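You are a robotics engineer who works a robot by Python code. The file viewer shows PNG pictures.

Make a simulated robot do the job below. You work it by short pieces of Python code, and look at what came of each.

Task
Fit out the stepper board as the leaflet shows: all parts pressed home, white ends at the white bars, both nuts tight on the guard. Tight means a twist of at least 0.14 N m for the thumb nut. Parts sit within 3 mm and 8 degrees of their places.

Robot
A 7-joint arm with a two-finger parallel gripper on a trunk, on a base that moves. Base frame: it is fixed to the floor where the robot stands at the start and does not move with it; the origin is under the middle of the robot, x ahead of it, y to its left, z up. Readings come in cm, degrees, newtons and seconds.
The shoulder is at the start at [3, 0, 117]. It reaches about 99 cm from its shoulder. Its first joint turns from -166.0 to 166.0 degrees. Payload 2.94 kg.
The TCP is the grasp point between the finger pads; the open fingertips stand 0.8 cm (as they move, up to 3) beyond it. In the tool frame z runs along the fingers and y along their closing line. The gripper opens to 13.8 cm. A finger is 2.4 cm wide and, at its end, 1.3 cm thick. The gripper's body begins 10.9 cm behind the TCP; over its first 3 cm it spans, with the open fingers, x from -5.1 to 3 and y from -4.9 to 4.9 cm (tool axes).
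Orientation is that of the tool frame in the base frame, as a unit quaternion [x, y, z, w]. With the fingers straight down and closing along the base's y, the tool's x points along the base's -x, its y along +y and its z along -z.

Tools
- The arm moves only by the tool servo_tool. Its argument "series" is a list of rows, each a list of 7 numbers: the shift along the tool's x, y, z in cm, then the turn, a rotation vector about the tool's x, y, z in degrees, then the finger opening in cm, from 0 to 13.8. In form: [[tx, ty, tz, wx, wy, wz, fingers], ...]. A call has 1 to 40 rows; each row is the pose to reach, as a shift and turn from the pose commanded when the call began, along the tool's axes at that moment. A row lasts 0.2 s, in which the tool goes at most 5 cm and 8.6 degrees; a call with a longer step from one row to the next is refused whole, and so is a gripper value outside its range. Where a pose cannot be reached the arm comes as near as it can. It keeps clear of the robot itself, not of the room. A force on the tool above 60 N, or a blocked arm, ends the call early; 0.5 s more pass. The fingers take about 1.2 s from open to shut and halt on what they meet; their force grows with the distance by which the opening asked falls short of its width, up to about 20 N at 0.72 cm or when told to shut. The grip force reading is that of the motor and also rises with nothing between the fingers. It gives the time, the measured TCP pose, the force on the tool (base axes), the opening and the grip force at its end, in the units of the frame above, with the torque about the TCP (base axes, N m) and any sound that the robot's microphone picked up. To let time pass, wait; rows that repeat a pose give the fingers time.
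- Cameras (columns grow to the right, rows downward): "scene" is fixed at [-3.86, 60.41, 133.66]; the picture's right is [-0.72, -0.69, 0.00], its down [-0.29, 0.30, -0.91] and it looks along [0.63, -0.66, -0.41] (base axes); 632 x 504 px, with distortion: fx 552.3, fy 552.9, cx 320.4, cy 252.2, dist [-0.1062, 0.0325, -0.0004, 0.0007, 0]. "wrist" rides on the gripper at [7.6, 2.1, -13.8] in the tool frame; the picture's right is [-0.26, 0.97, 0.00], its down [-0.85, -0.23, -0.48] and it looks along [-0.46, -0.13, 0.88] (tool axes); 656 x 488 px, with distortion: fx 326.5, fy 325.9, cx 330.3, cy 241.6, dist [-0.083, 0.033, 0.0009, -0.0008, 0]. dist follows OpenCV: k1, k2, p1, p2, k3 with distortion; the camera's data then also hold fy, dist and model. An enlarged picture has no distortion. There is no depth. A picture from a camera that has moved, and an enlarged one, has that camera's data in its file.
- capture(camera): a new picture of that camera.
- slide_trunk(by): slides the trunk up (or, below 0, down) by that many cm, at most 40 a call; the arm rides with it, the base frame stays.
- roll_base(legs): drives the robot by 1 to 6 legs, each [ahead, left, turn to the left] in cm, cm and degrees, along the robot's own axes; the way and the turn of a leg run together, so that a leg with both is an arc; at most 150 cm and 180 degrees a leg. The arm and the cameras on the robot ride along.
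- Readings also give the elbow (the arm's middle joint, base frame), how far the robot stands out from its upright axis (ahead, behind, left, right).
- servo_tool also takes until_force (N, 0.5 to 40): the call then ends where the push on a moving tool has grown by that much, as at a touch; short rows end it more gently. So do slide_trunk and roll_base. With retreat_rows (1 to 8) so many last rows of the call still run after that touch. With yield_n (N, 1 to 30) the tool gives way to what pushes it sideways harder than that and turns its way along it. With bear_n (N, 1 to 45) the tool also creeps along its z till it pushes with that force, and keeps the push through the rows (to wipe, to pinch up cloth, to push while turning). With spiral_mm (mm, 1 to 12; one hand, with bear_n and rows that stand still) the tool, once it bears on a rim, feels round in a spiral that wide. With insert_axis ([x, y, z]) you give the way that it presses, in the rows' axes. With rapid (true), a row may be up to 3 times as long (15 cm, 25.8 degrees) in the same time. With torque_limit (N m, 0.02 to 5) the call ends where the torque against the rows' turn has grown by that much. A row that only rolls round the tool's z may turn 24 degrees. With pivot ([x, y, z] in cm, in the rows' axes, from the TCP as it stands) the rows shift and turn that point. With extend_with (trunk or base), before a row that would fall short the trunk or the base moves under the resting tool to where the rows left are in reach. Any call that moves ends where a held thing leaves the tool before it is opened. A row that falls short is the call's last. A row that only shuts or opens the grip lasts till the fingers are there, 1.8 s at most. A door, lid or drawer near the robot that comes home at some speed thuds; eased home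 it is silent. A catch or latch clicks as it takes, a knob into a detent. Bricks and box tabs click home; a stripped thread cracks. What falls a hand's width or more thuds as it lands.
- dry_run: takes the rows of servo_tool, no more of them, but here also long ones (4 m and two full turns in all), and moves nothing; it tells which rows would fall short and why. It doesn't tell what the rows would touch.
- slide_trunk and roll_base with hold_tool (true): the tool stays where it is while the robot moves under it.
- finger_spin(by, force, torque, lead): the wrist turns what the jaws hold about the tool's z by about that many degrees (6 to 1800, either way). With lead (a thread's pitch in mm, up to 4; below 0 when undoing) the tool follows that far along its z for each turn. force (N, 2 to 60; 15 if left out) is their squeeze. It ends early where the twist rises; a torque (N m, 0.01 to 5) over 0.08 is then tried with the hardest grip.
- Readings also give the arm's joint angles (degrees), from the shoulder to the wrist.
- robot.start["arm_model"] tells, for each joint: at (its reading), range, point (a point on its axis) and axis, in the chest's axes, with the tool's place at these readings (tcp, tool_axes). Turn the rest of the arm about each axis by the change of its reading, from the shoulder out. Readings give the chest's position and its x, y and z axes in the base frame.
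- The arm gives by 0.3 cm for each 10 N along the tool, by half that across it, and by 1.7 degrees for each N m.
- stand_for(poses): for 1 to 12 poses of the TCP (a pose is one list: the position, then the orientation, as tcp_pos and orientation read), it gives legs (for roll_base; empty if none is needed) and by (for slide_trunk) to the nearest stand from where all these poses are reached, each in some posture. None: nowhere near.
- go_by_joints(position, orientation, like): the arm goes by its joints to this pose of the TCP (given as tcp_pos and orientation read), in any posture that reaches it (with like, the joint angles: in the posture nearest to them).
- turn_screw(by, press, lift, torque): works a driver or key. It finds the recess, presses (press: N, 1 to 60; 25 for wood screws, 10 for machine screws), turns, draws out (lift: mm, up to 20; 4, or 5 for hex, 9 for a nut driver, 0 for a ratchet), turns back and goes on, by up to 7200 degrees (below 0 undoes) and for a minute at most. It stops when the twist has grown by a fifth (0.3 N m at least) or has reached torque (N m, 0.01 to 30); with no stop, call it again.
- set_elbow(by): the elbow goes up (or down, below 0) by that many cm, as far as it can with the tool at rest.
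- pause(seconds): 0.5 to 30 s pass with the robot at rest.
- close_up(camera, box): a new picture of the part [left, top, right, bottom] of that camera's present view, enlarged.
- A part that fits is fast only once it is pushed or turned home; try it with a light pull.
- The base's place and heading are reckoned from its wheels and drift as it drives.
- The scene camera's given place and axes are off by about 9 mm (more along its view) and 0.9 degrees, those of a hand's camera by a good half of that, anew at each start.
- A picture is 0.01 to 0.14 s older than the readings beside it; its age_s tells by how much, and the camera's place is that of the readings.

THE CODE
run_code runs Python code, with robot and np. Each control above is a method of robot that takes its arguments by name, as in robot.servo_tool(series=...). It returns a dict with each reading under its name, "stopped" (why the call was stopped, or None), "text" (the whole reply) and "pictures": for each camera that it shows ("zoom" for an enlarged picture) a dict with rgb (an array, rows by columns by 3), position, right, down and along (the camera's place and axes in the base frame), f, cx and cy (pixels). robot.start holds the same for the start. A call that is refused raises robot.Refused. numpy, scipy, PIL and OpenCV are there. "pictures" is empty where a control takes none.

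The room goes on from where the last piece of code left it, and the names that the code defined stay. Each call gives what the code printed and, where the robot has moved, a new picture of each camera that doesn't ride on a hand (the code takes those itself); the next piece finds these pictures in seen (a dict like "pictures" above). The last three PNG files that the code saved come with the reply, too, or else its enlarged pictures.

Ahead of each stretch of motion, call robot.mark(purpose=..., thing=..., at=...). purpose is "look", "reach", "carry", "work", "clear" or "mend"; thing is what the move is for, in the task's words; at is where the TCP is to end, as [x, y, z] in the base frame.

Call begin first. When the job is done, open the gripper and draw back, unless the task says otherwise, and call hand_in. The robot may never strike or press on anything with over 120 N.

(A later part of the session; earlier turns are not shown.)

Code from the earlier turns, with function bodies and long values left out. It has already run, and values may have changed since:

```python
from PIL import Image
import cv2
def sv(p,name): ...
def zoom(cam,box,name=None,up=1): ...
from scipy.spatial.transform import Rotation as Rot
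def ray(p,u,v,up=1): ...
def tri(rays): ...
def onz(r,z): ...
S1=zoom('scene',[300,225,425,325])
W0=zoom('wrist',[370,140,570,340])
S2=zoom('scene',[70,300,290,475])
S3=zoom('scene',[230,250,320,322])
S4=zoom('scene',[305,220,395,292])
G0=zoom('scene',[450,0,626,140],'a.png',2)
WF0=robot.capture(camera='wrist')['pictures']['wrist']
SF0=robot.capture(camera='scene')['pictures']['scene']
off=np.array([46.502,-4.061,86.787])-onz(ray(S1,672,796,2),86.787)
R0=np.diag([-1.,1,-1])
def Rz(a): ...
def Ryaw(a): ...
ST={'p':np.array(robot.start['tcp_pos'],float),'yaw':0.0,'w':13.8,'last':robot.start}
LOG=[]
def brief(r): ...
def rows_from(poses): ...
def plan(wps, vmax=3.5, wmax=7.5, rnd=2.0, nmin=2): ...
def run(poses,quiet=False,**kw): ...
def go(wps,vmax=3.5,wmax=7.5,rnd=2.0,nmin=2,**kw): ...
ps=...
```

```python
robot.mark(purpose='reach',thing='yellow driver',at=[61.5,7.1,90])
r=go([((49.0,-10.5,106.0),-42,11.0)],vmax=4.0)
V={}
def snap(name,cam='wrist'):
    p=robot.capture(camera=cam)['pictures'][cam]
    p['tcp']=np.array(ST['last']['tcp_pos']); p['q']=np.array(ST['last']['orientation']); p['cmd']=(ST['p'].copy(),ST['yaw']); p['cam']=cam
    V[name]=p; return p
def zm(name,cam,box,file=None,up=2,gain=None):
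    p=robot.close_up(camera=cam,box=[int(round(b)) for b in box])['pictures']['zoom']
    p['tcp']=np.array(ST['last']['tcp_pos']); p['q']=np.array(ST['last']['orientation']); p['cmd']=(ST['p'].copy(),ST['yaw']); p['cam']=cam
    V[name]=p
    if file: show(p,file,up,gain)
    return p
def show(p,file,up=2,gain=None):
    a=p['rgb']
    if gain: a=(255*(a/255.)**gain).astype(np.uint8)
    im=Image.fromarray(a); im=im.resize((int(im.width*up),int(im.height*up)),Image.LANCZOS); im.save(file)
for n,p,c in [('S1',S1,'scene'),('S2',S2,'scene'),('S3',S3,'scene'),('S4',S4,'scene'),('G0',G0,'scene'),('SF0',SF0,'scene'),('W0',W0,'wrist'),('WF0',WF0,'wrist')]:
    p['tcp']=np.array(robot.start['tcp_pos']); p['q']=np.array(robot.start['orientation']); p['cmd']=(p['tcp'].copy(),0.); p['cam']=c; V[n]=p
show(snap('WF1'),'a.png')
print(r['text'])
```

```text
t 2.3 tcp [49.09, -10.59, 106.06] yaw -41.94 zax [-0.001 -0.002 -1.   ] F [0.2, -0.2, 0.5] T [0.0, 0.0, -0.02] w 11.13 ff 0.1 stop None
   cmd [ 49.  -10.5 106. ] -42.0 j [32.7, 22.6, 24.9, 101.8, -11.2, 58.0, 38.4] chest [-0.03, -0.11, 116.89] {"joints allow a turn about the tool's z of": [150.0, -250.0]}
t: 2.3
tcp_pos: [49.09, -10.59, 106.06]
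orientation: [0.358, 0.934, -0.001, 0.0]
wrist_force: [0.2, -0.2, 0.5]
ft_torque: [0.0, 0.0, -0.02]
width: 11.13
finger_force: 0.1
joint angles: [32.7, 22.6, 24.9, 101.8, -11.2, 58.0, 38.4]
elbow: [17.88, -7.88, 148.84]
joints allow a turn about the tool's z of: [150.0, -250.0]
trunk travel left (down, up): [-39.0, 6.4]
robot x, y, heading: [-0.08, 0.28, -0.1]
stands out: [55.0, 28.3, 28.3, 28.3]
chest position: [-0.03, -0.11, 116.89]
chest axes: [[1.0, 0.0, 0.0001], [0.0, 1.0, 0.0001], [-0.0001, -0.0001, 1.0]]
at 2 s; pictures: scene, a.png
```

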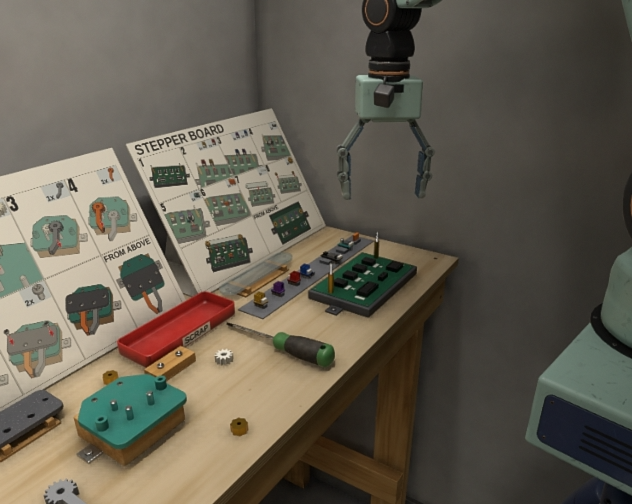

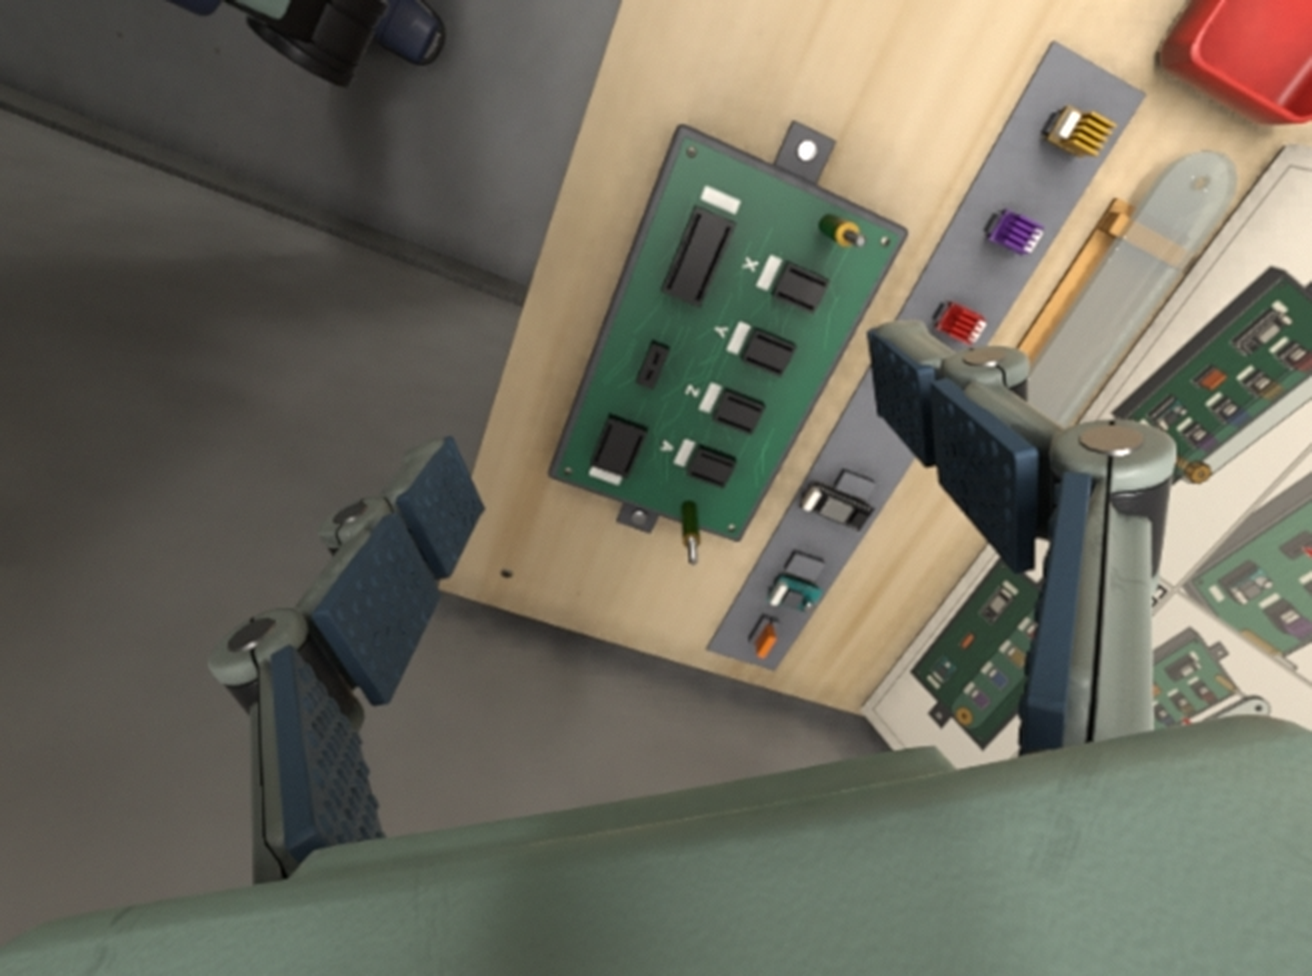

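```python
zm('W1a','wrist',[300,50,470,176],'a.png')
zm('W1b','wrist',[265,160,435,286],'b.png')
zm('G1','scene',[300,65,476,205],'c.png',gain=0.7)
zm('W1c','wrist',[450,35,640,176]);zm('W1d','wrist',[330,220,490,339]);
```

```text
at 2 s; pictures: a.png, b.png, c.png
```

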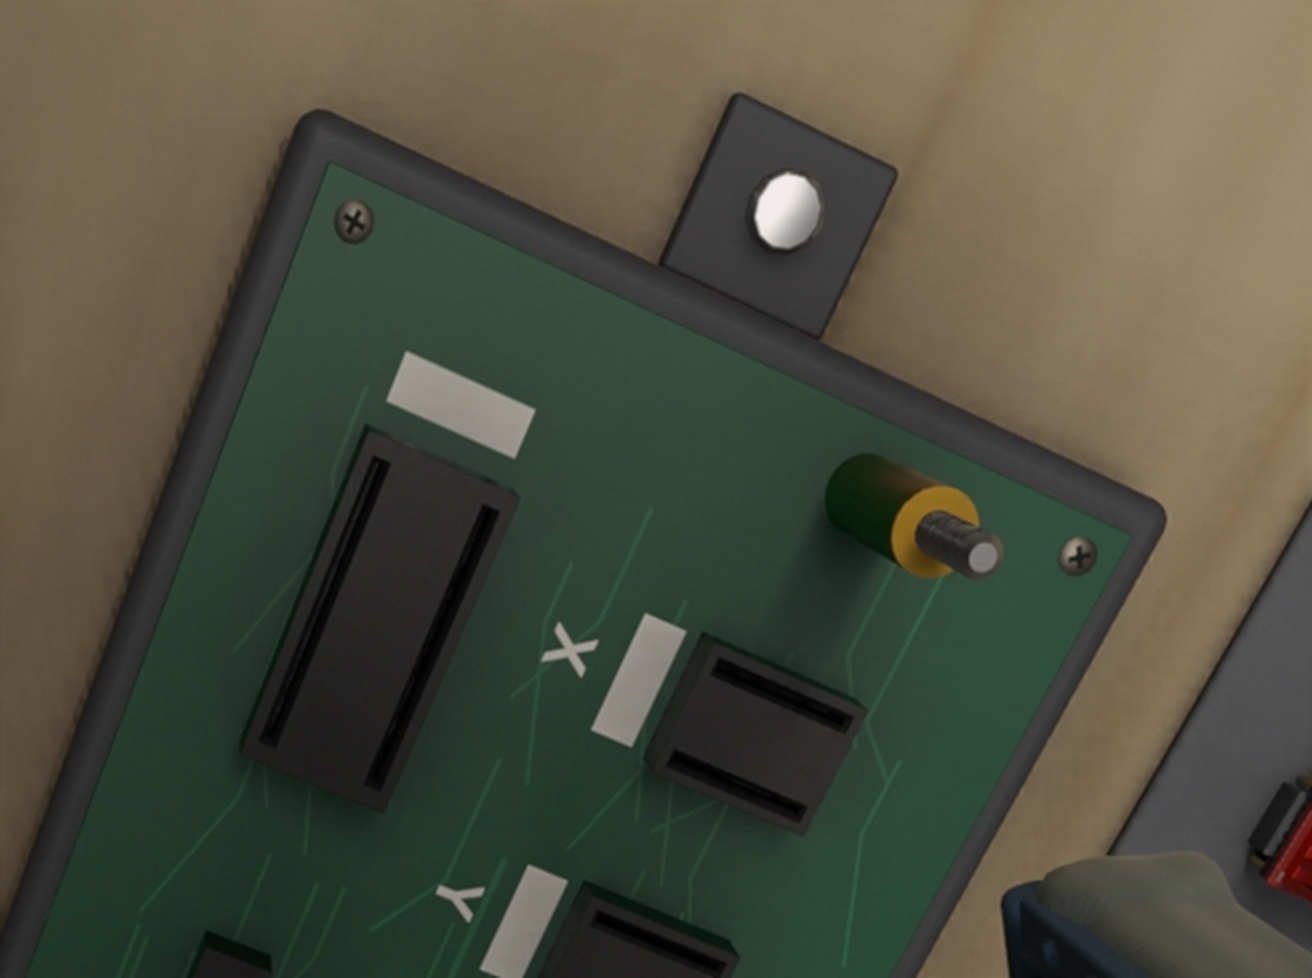

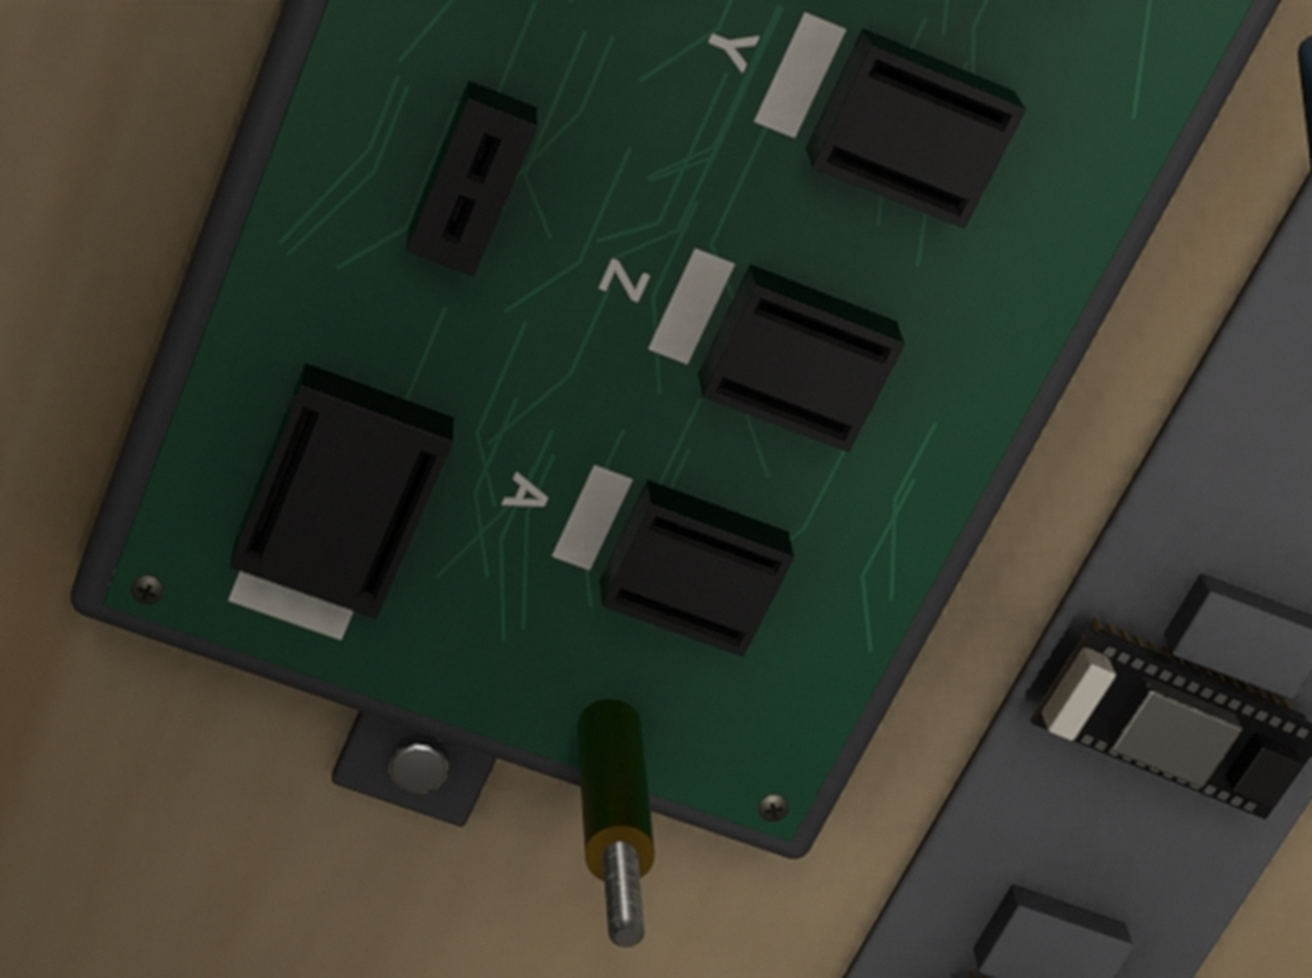

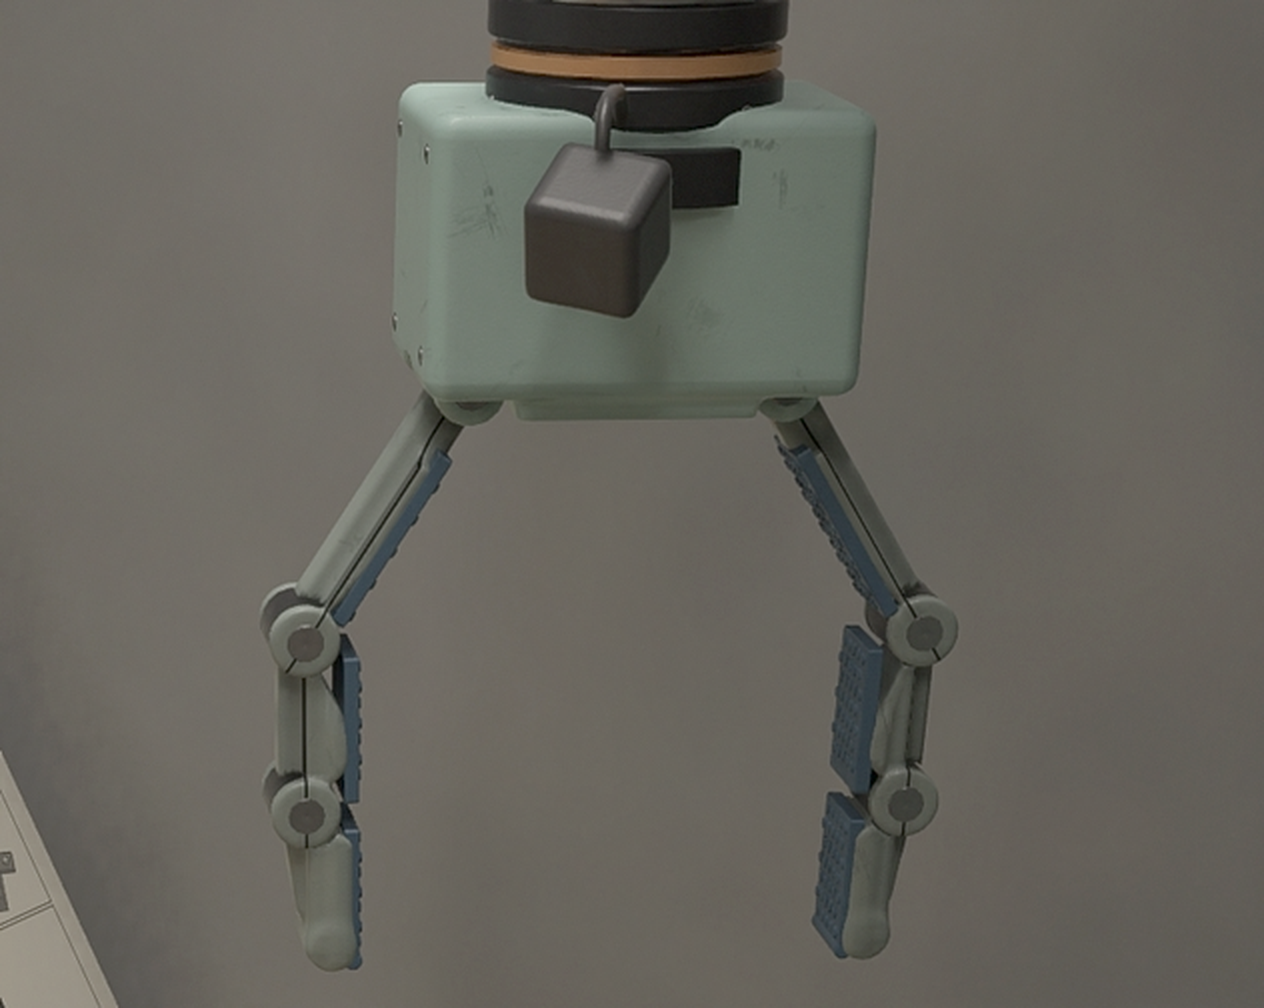

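```python
show(V['W1c'],'a.png');show(V['W1d'],'b.png')
```

```text
at 2 s; pictures: a.png, b.png
```

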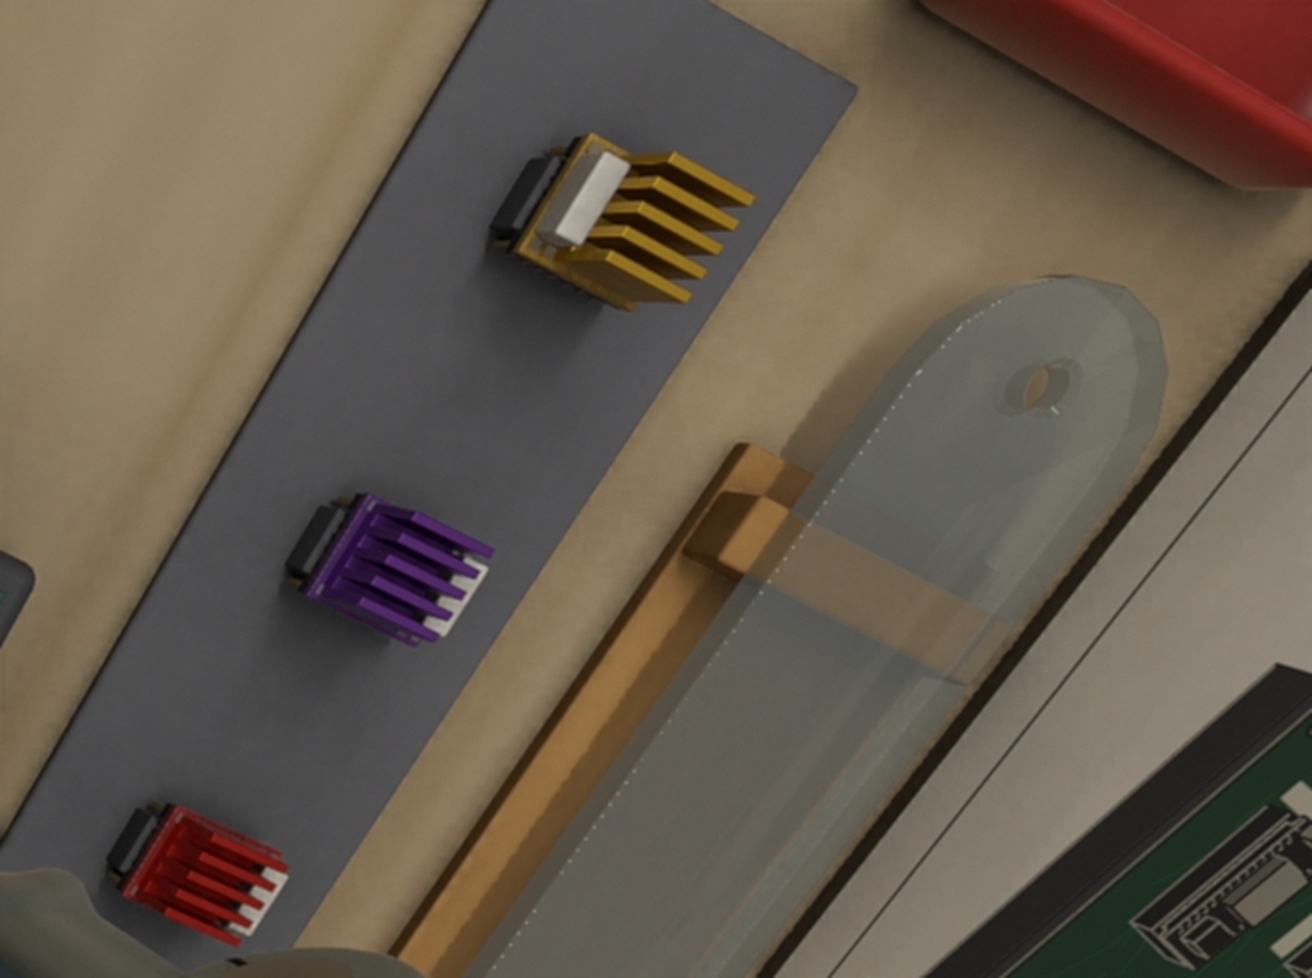

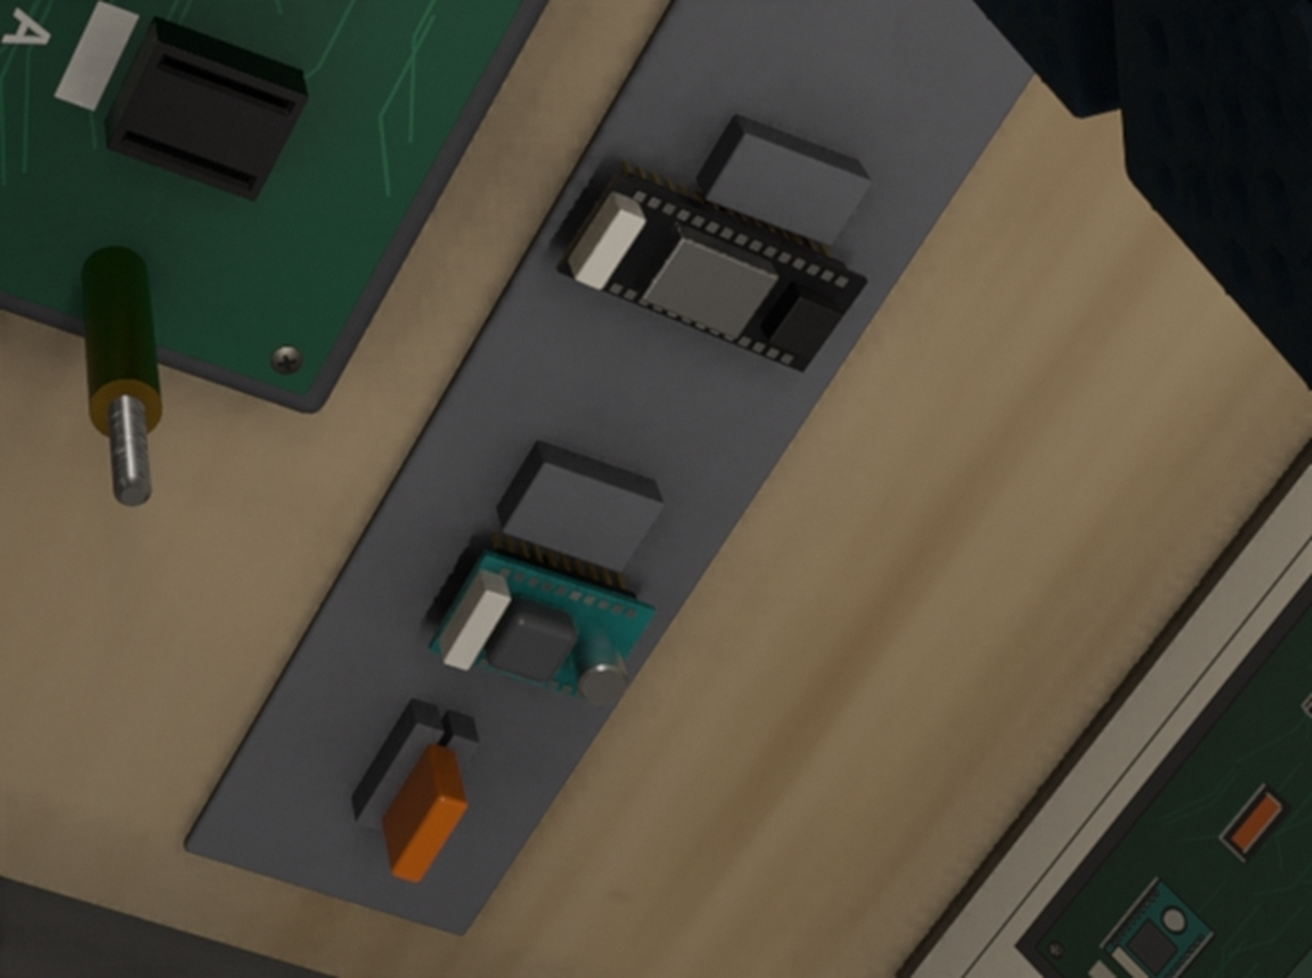

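```python
from scipy.optimize import least_squares
from scipy import ndimage as ndi
# nominal wrist camera in tool frame
def camR(p): 
    M=np.stack([p['right'],p['down'],p['along']],1).astype(float); U,_,Vt=np.linalg.svd(M); return U@Vt
for n in ['WF0','WF1','W1a']:
    p=V[n]; Rt=Rot.from_quat(p['q']).as_matrix(); print(Rt.T@(p['position']-p['tcp']), (Rt.T@camR(p)).T.round(4).tolist())
def blob(view,u,v,up=2,rad=60):
    a=V[view]['rgb'].astype(float); g=a[...,0]
    u0=int(u/up);v0=int(v/up)
    c=np.median(g[v0-1:v0+2,u0-1:u0+2]); sub=g[max(0,v0-rad):v0+rad,max(0,u0-rad):u0+rad]
    th=(c+np.median(sub))/2
    lab,_=ndi.label(g>th); m=lab==lab[v0,u0]
    ys,xs=np.nonzero(m)
    return ((xs.mean()+.5)*up-.5,(ys.mean()+.5)*up-.5),m.sum()
OBS=[] # (view, name, u, v) in 2x coords
def add(view,**kw):
    for k,(u,v) in kw.items():
        if k.startswith('bar'):
            (u2,v2),n=blob(view,u,v); print(view,k,round(u2-u,1),round(v2-v,1),n); u,v=u2,v2
        OBS[:]=[o for o in OBS if not(o[0]==view and o[1]==k)]
        OBS.append((view,k,u,v))
add('S1',Afront=(1116,407),Xfront=(672,795),Aback=(643,286),Xback=(155,636),postA=(779,72),postX=(313,385),barA=(765,407),barZ=(676,475),barY=(583,548),barX=(484,625),barC=(602,729),boltX=(338,837))
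add('W0',Afront=(380,392),Xfront=(972,144),postA=(513,660),barA=(542,494),barZ=(652,450),boltA=(357,528),bscrew=(71,455))
add('W1a',Xfront=(354,221),Xback=(1078,556),postX=(983,557),barX=(638,680),barC=(461,404),boltX=(788,211))
add('W1b',Afront=(147,590),Aback=(773,808),postA=(626,934),barY=(800,75),barZ=(691,306),barA=(592,517),boltA=(419,770))
```

```text
[  7.64   2.13 -13.81] [[-0.2619, 0.9651, -0.0004], [-0.8485, -0.2305, -0.4763], [-0.4598, -0.1244, 0.8793]]
[  7.662   2.168 -13.74 ] [[-0.2635, 0.9647, 0.0015], [-0.8484, -0.231, -0.4762], [-0.459, -0.1268, 0.8793]]
[  7.662   2.168 -13.74 ] [[-0.2635, 0.9647, 0.0015], [-0.8484, -0.231, -0.4762], [-0.459, -0.1268, 0.8793]]
S1 barA 0.0 -0.8 298
S1 barZ 0.2 0.4 324
S1 barY 0.0 0.0 348
S1 barX -0.1 0.3 382
S1 barC 0.5 0.5 482
W0 barA 0.3 -0.8 227
W0 barZ -0.3 -0.4 236
W1a barX 0.2 -0.6 1458
W1a barC -0.9 0.5 1913
W1b barY -0.5 -0.4 1359
W1b barZ -0.1 -0.3 1201
W1b barA -0.4 -0.0 1047
at 2 s; pictures: none, as the robot has not moved
```

```python
def mount():
    seenk={}; 
    for n,p in V.items():
        if p['cam']=='wrist' and 'dist' in p:
            Rt=Rot.from_quat(p['q']).as_matrix(); seenk[tuple(p['tcp'])]=(Rt.T@(p['position']-p['tcp']),Rt.T@camR(p))
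    c=np.array([v[0] for v in seenk.values()]); R=Rot.from_matrix(np.array([v[1] for v in seenk.values()])).mean().as_matrix()
    return c.mean(0),R,c.std(0)
C0,RC0,_=mount()
def toolpose(p):
    # tool pose of a view, from the wrist camera's reading at the same stop
    for q in ([p] if p['cam']=='wrist' else [])+list(V.values()):
        if q['cam']=='wrist' and np.allclose(q['tcp'],p['tcp']):
            Rt=camR(q)@RC0.T; return np.array(q['position'])-Rt@C0,Rt
    return p['tcp'],Rot.from_quat(p['q']).as_matrix()
CAL={'w':np.zeros(6),'s':np.zeros(6),'stop':{}}
def rv(x): return Rot.from_rotvec(np.radians(x)).as_matrix()
def tp(p,cal=None):
    cal=cal or CAL
    if '_tp' not in p: p['_tp']=toolpose(p)
    t,Rt=p['_tp']; d=cal['stop'].get(tuple(p['tcp']))
    if d is not None: t=t+d[:3]; Rt=rv(d[3:])@Rt
    return t,Rt
def campose(p,cal=None):
    cal=cal or CAL
    if p['cam']=='scene':
        if '_R' not in p: p['_R']=camR(p)
        return np.array(p['position'])+cal['s'][:3], p['_R']@rv(cal['s'][3:])
    t,Rt=tp(p,cal)
    return t+Rt@(C0+cal['w'][:3]), Rt@RC0@rv(cal['w'][3:])
def proj(p,X,up=2,cp=None):
    if isinstance(p,str): p=V[p]
    o,R=cp or campose(p); Y=(np.atleast_2d(X)-o)@R; x=Y[:,0]/Y[:,2]; y=Y[:,1]/Y[:,2]
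    if 'dist' in p:
        k1,k2,p1,p2,k3=p['dist']; r2=x*x+y*y; s=1+k1*r2+k2*r2*r2
        x,y=x*s+2*p1*x*y+p2*(r2+2*x*x), y*s+p1*(r2+2*y*y)+2*p2*x*y
    uv=np.stack([p['f']*x+p['cx'],p.get('fy',p['f'])*y+p['cy']],1)
    uv=(uv+.5)*up-.5
    return uv[0] if np.ndim(X)==1 else uv
def cray(p,u,v,up=2):
    if isinstance(p,str): p=V[p]
    o,R=campose(p); q=dict(p); q.update(position=o,right=R[:,0],down=R[:,1],along=R[:,2]); return ray(q,u,v,up)
PTS={}
EXTRA=[]
def ba(sp=0.02,sr=0.04,verbose=True):
    from collections import Counter
    cnt=Counter(); 
    for k in set((o[1],V[o[0]]['cam'],tuple(V[o[0]]['tcp']) if (V[o[0]]['cam']=='wrist')!=o[1].startswith('T_') else 0) for o in OBS): cnt[k[0]]+=1
    obs=[o for o in OBS if cnt[o[1]]>1]
    names=sorted(set(o[1] for o in obs)); views=sorted(set(o[0] for o in obs))
    stops=sorted(set(tuple(V[v]['tcp']) for v in views))
    X0=[]
    for n in names:
        rs=[]
        for o in obs:
            if o[1]==n:
                a,d=cray(o[0],o[2],o[3])
                if n.startswith('T_'):
                    t,Rt=tp(V[o[0]]); a=Rt.T@(a-t); d=Rt.T@d
                rs.append((a,d))
        X0.append(tri(rs)[0])
    x0=np.r_[CAL['w'],CAL['s'],np.zeros(6*len(stops)),np.ravel(X0)]
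    byv={v:[o for o in obs if o[0]==v] for v in views}
    idx={v:np.array([names.index(o[1]) for o in byv[v]]) for v in views}
    ist={v:np.array([o[1].startswith('T_') for o in byv[v]]) for v in views}
    uvs={v:np.array([o[2:] for o in byv[v]]) for v in views}
    def unpack(x):
        return {'w':x[:6],'s':x[6:12],'stop':{s:x[12+6*i:18+6*i] for i,s in enumerate(stops)}},x[12+6*len(stops):].reshape(-1,3)
    def f(x):
        cal,X=unpack(x); res=[]
        for v in views:
            Y=X[idx[v]].copy()
            if ist[v].any():
                t,Rt=tp(V[v],cal); Y[ist[v]]=Y[ist[v]]@Rt.T+t
            res.append(((proj(V[v],Y,2,campose(V[v],cal))-uvs[v])/1.2).ravel())
        res.append(x[:6]/np.array([.35,.35,.35,.35,.35,.35])); res.append(x[6:12]/np.array([.9,.9,.9,.7,.7,.7]))
        res.append((x[12:12+6*len(stops)].reshape(-1,6)/np.array([sp]*3+[sr]*3)).ravel())
        P=dict(zip(names,X))
        for e in EXTRA: res.append(np.atleast_1d(e(P)))
        return np.concatenate(res)
    s=least_squares(f,x0,loss='soft_l1',f_scale=2)
    cal,X=unpack(s.x); CAL.update(cal); PTS.update(dict(zip(names,X)))
    cov=np.linalg.inv(s.jac.T@s.jac); sd=np.sqrt(np.diag(cov))
    print('w',CAL['w'],'sd',sd[:6]); print('s',CAL['s'],'sd',sd[6:12])
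    r=f(s.x); i=0
    for v in views:
        for o in byv[v]:
            if np.hypot(*r[i:i+2])*1.2>2.8: print('  resid',v,o[1],(r[i:i+2]*1.2).round(1))
            i+=2
    print('rms px',np.sqrt(np.mean(r[:i]**2))*1.2)
    if verbose:
        for s_ in stops: print(s_,CAL['stop'][s_])
        for k,n in enumerate(names): print(n,X[k],sd[12+6*len(stops)+3*k:][:3])
def level(ns,s=0.01):
    def e(P):
        z=np.array([P[n][2] for n in ns if n in P]); return (z-z.mean())/s
    return e
EXTRA[:]=[level(['Afront','Xfront','Aback','Xback']),level(['barA','barZ','barY','barX','barC']),level(['mat1','mat2','mat3','mat4'])]
add('S3',yel_bl=(338,615),yel_fl=(427,646),yel_br=(407,576),yel_fr=(494,602),mat2=(111,827),mat1=(465,958))
add('W1c',yel_bl=(755,197),yel_fl=(673,152),yel_br=(685,303),yel_fr=(603,259),mat2=(857,89))
add('W1d',mat3=(186,848),mat4=(461,934)); add('S4',mat3=(969,286)); add('W0',mat3=(210,790),mat4=(262,887))
ba()
```

```text
w [-0.502 -0.38  -0.084  0.048  0.401  0.254] sd [0.238 0.195 0.333 0.151 0.155 0.23 ]
s [-0.34   0.64  -0.595  0.047  0.394  0.09 ] sd [0.583 0.621 0.377 0.103 0.232 0.141]
  resid W0 postA [0.5 3.6]
rms px 0.5627047196043319
(np.float64(34.43), np.float64(-31.03), np.float64(116.27)) [0.002 0.001 0.003 0.005 0.003 0.001]
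(np.float64(49.09), np.float64(-10.59), np.float64(106.06)) [-0.002 -0.001 -0.002 -0.    -0.003 -0.001]
Aback [ 60.287 -19.961  86.354] [0.115 0.123 0.392]
Afront [ 49.989 -21.894  86.354] [0.138 0.142 0.392]
Xback [56.947 -2.141 86.355] [0.178 0.198 0.392]
Xfront [46.638 -4.074 86.353] [0.194 0.207 0.392]
barA [ 55.004 -17.257  86.322] [0.133 0.142 0.392]
barC [48.976 -5.07  86.322] [0.185 0.198 0.392]
barX [52.996 -6.565 86.323] [0.17  0.185 0.392]
barY [ 53.667 -10.14   86.323] [0.157 0.17  0.392]
barZ [ 54.337 -13.697  86.322] [0.144 0.156 0.392]
boltA [ 55.571 -23.14   84.964] [0.12  0.126 0.398]
boltX [51.387 -0.912 84.956] [0.193 0.212 0.396]
mat2 [63.685 10.365 84.567] [0.224 0.254 0.397]
mat3 [ 65.609 -30.15   84.566] [0.094 0.097 0.397]
mat4 [ 71.032 -29.142  84.568] [0.101 0.095 0.397]
postA [ 57.254 -20.168  91.849] [0.12  0.129 0.378]
postX [54.067 -3.103 91.947] [0.18  0.198 0.378]
yel_bl [62.243  7.747 87.081] [0.214 0.241 0.39 ]
yel_br [62.519  6.398 87.008] [0.208 0.234 0.391]
yel_fl [60.861  7.49  87.067] [0.213 0.241 0.39 ]
yel_fr [61.127  6.137 87.04 ] [0.208 0.234 0.39 ]
at 2 s; pictures: none, as the robot has not moved
```

```python
r=go([((61.69,6.94,94.0),-79.4,2.6)],vmax=4.0)
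show(snap('WF2'),'a.png')
def zat(name,cam,X,size,file=None,up=2,gain=None):
    if cam=='scene': full=V['SF0']; W,H=632,504
    else:
        full=[p for p in V.values() if p['cam']=='wrist' and 'dist' in p and np.allclose(p['tcp'],ST['last']['tcp_pos'])]
        full=full[-1] if full else snap('WF_'+name); W,H=656,488
    u,v=proj(full,np.array(X,float),1); w=size/2; h=size*H/W/2
    u=np.clip(u,w,W-w); v=np.clip(v,h,H-h)
    return zm(name,cam,[u-w,v-h,u+w,v+h],file,up,gain)
zat('G2','scene',[61.69,6.94,92],105,'b.png',gain=0.7)
zat('W2a','wrist',[61.69,6.94,90],130,'c.png',gain=0.7)
```

```text
t 4.6 tcp [61.82, 6.7, 93.99] yaw -79.45 zax [-0.006 -0.001 -1.   ] F [-0.4, -0.1, 0.0] T [0.01, -0.01, -0.01] w 2.58 ff 0.0 stop None
   cmd [61.69  6.94 94.  ] -79.4 j [2.5, 48.3, 14.6, 78.0, -13.2, 55.6, 94.4] chest [-0.04, 0.01, 116.88] {"joints allow a turn about the tool's z of": [120.0, -290.0]}
at 5 s; pictures: scene, a.png, b.png, c.png
```

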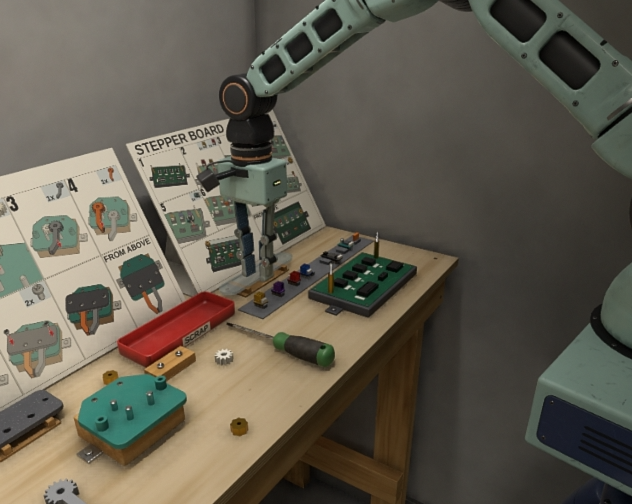

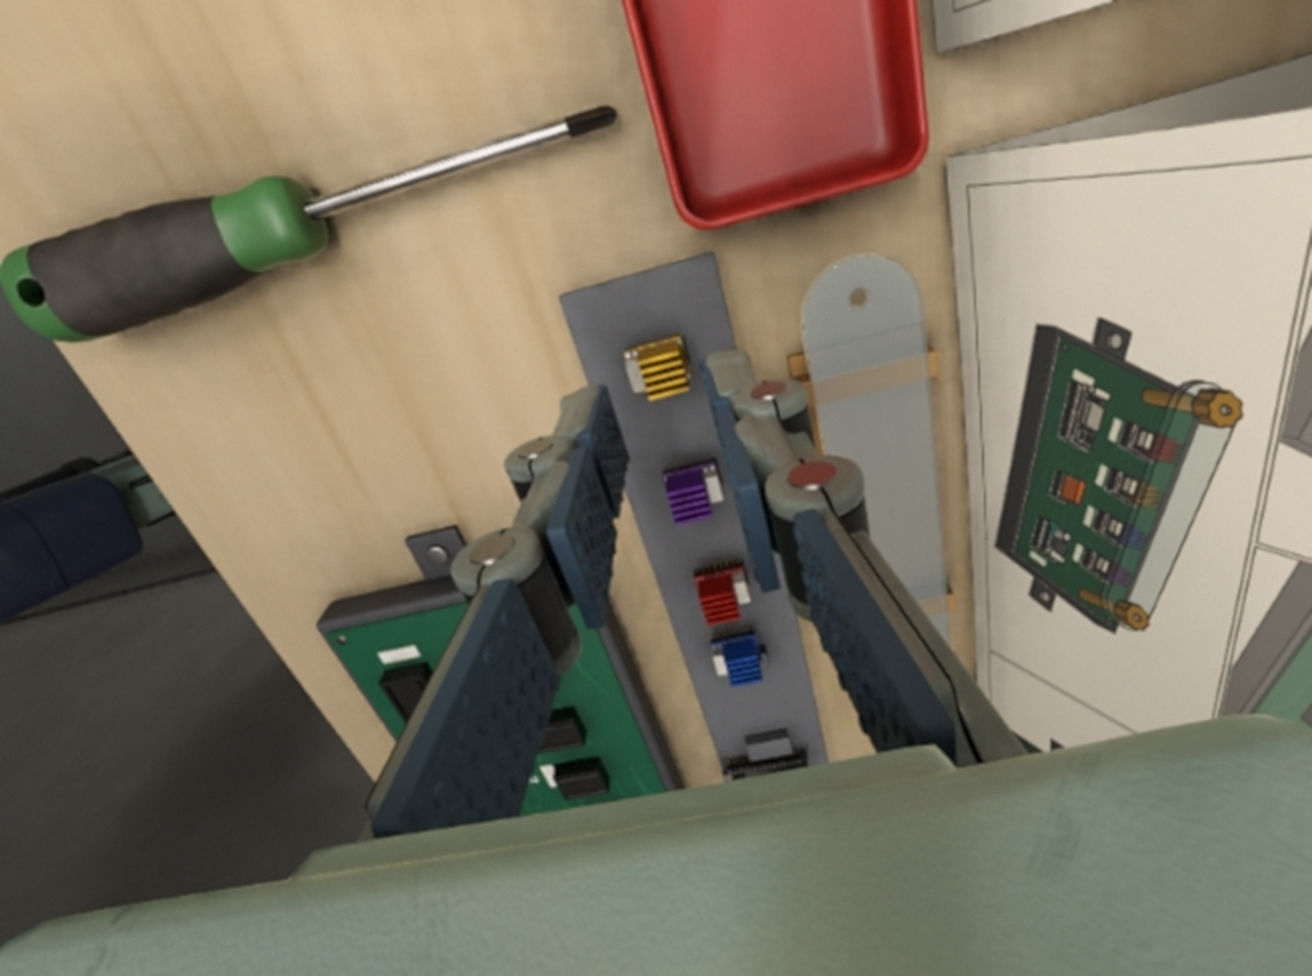

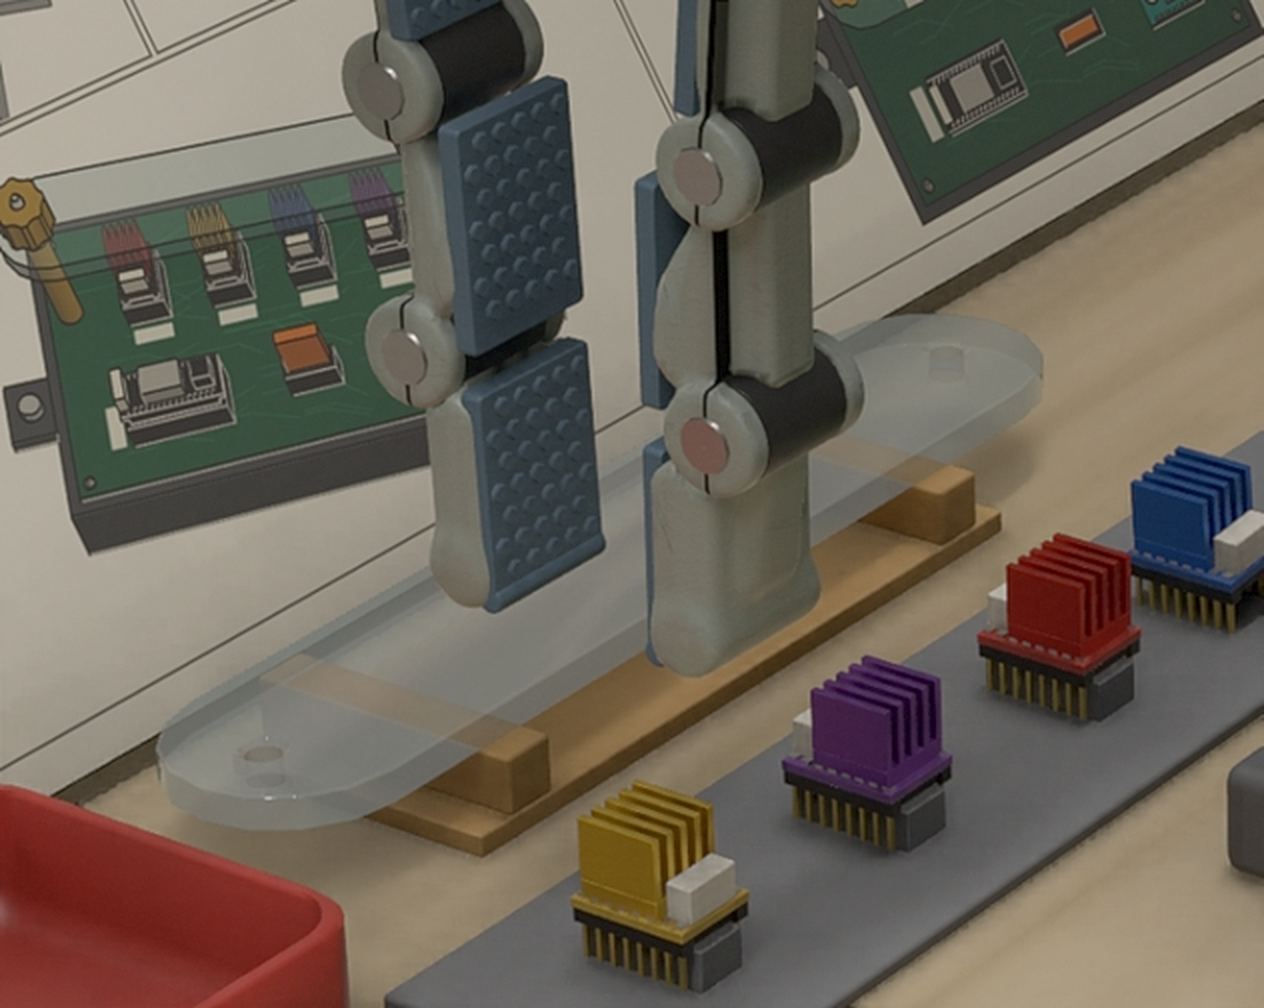

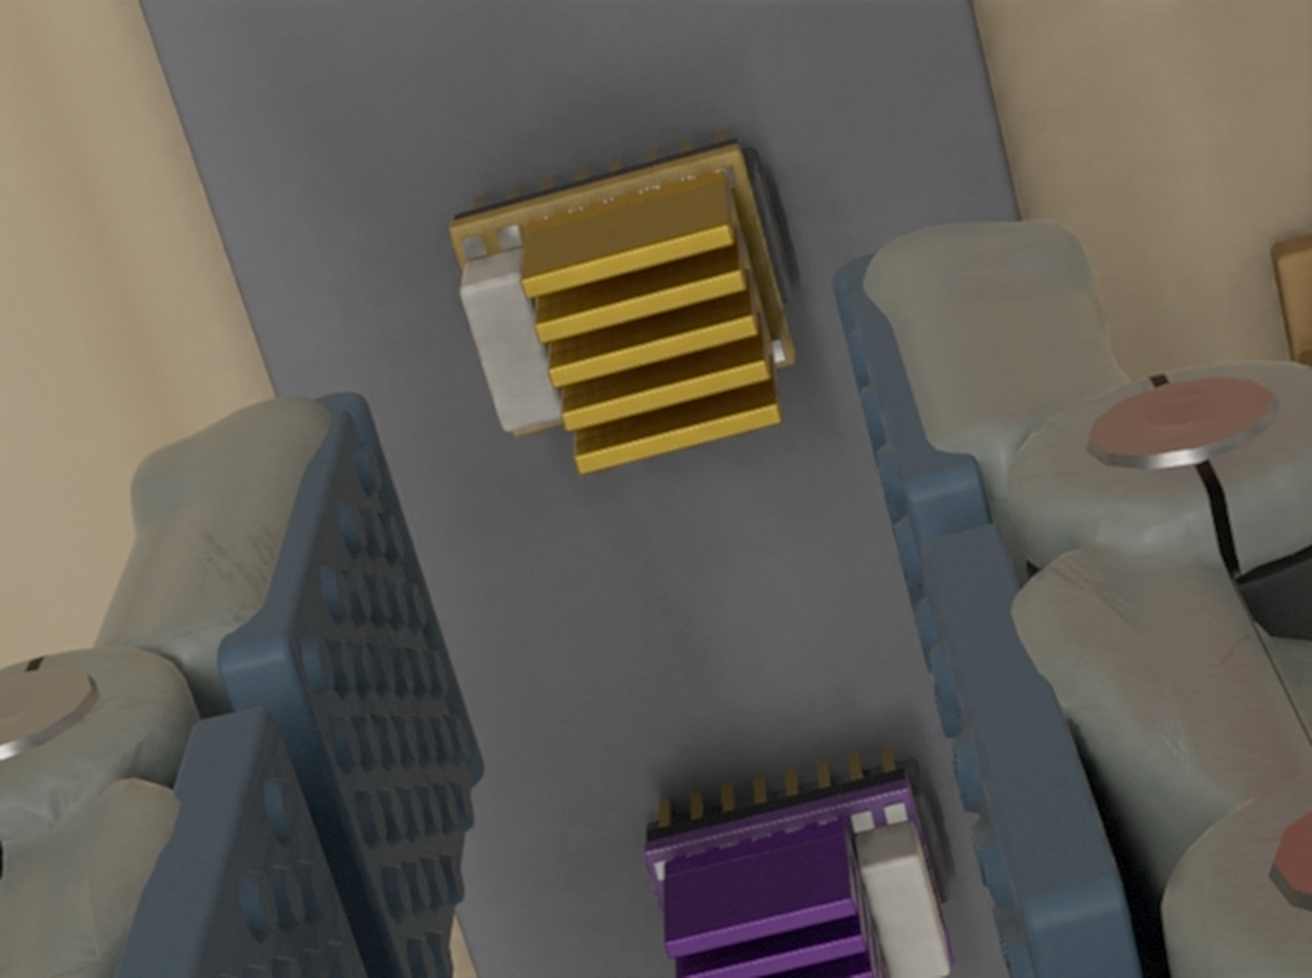

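```python
zm('W2b','wrist',[240,115,460,279],'a.png',gain=0.7)
zm('W2c','wrist',[145,250,335,391],'b.png',gain=0.7)
zm('W2d','wrist',[280,220,450,346],'c.png',gain=0.7)
print(mount()[0],mount()[2], toolpose(V['W2a']))
```

```text
[  7.643   2.08  -13.812] [0.015 0.099 0.06 ] (array([61.634,  6.64 , 94.101]), array([[-0.184,  0.983, -0.005],
       [ 0.983,  0.184, -0.   ],
       [ 0.001, -0.005, -1.   ]]))
at 5 s; pictures: a.png, b.png, c.png
```

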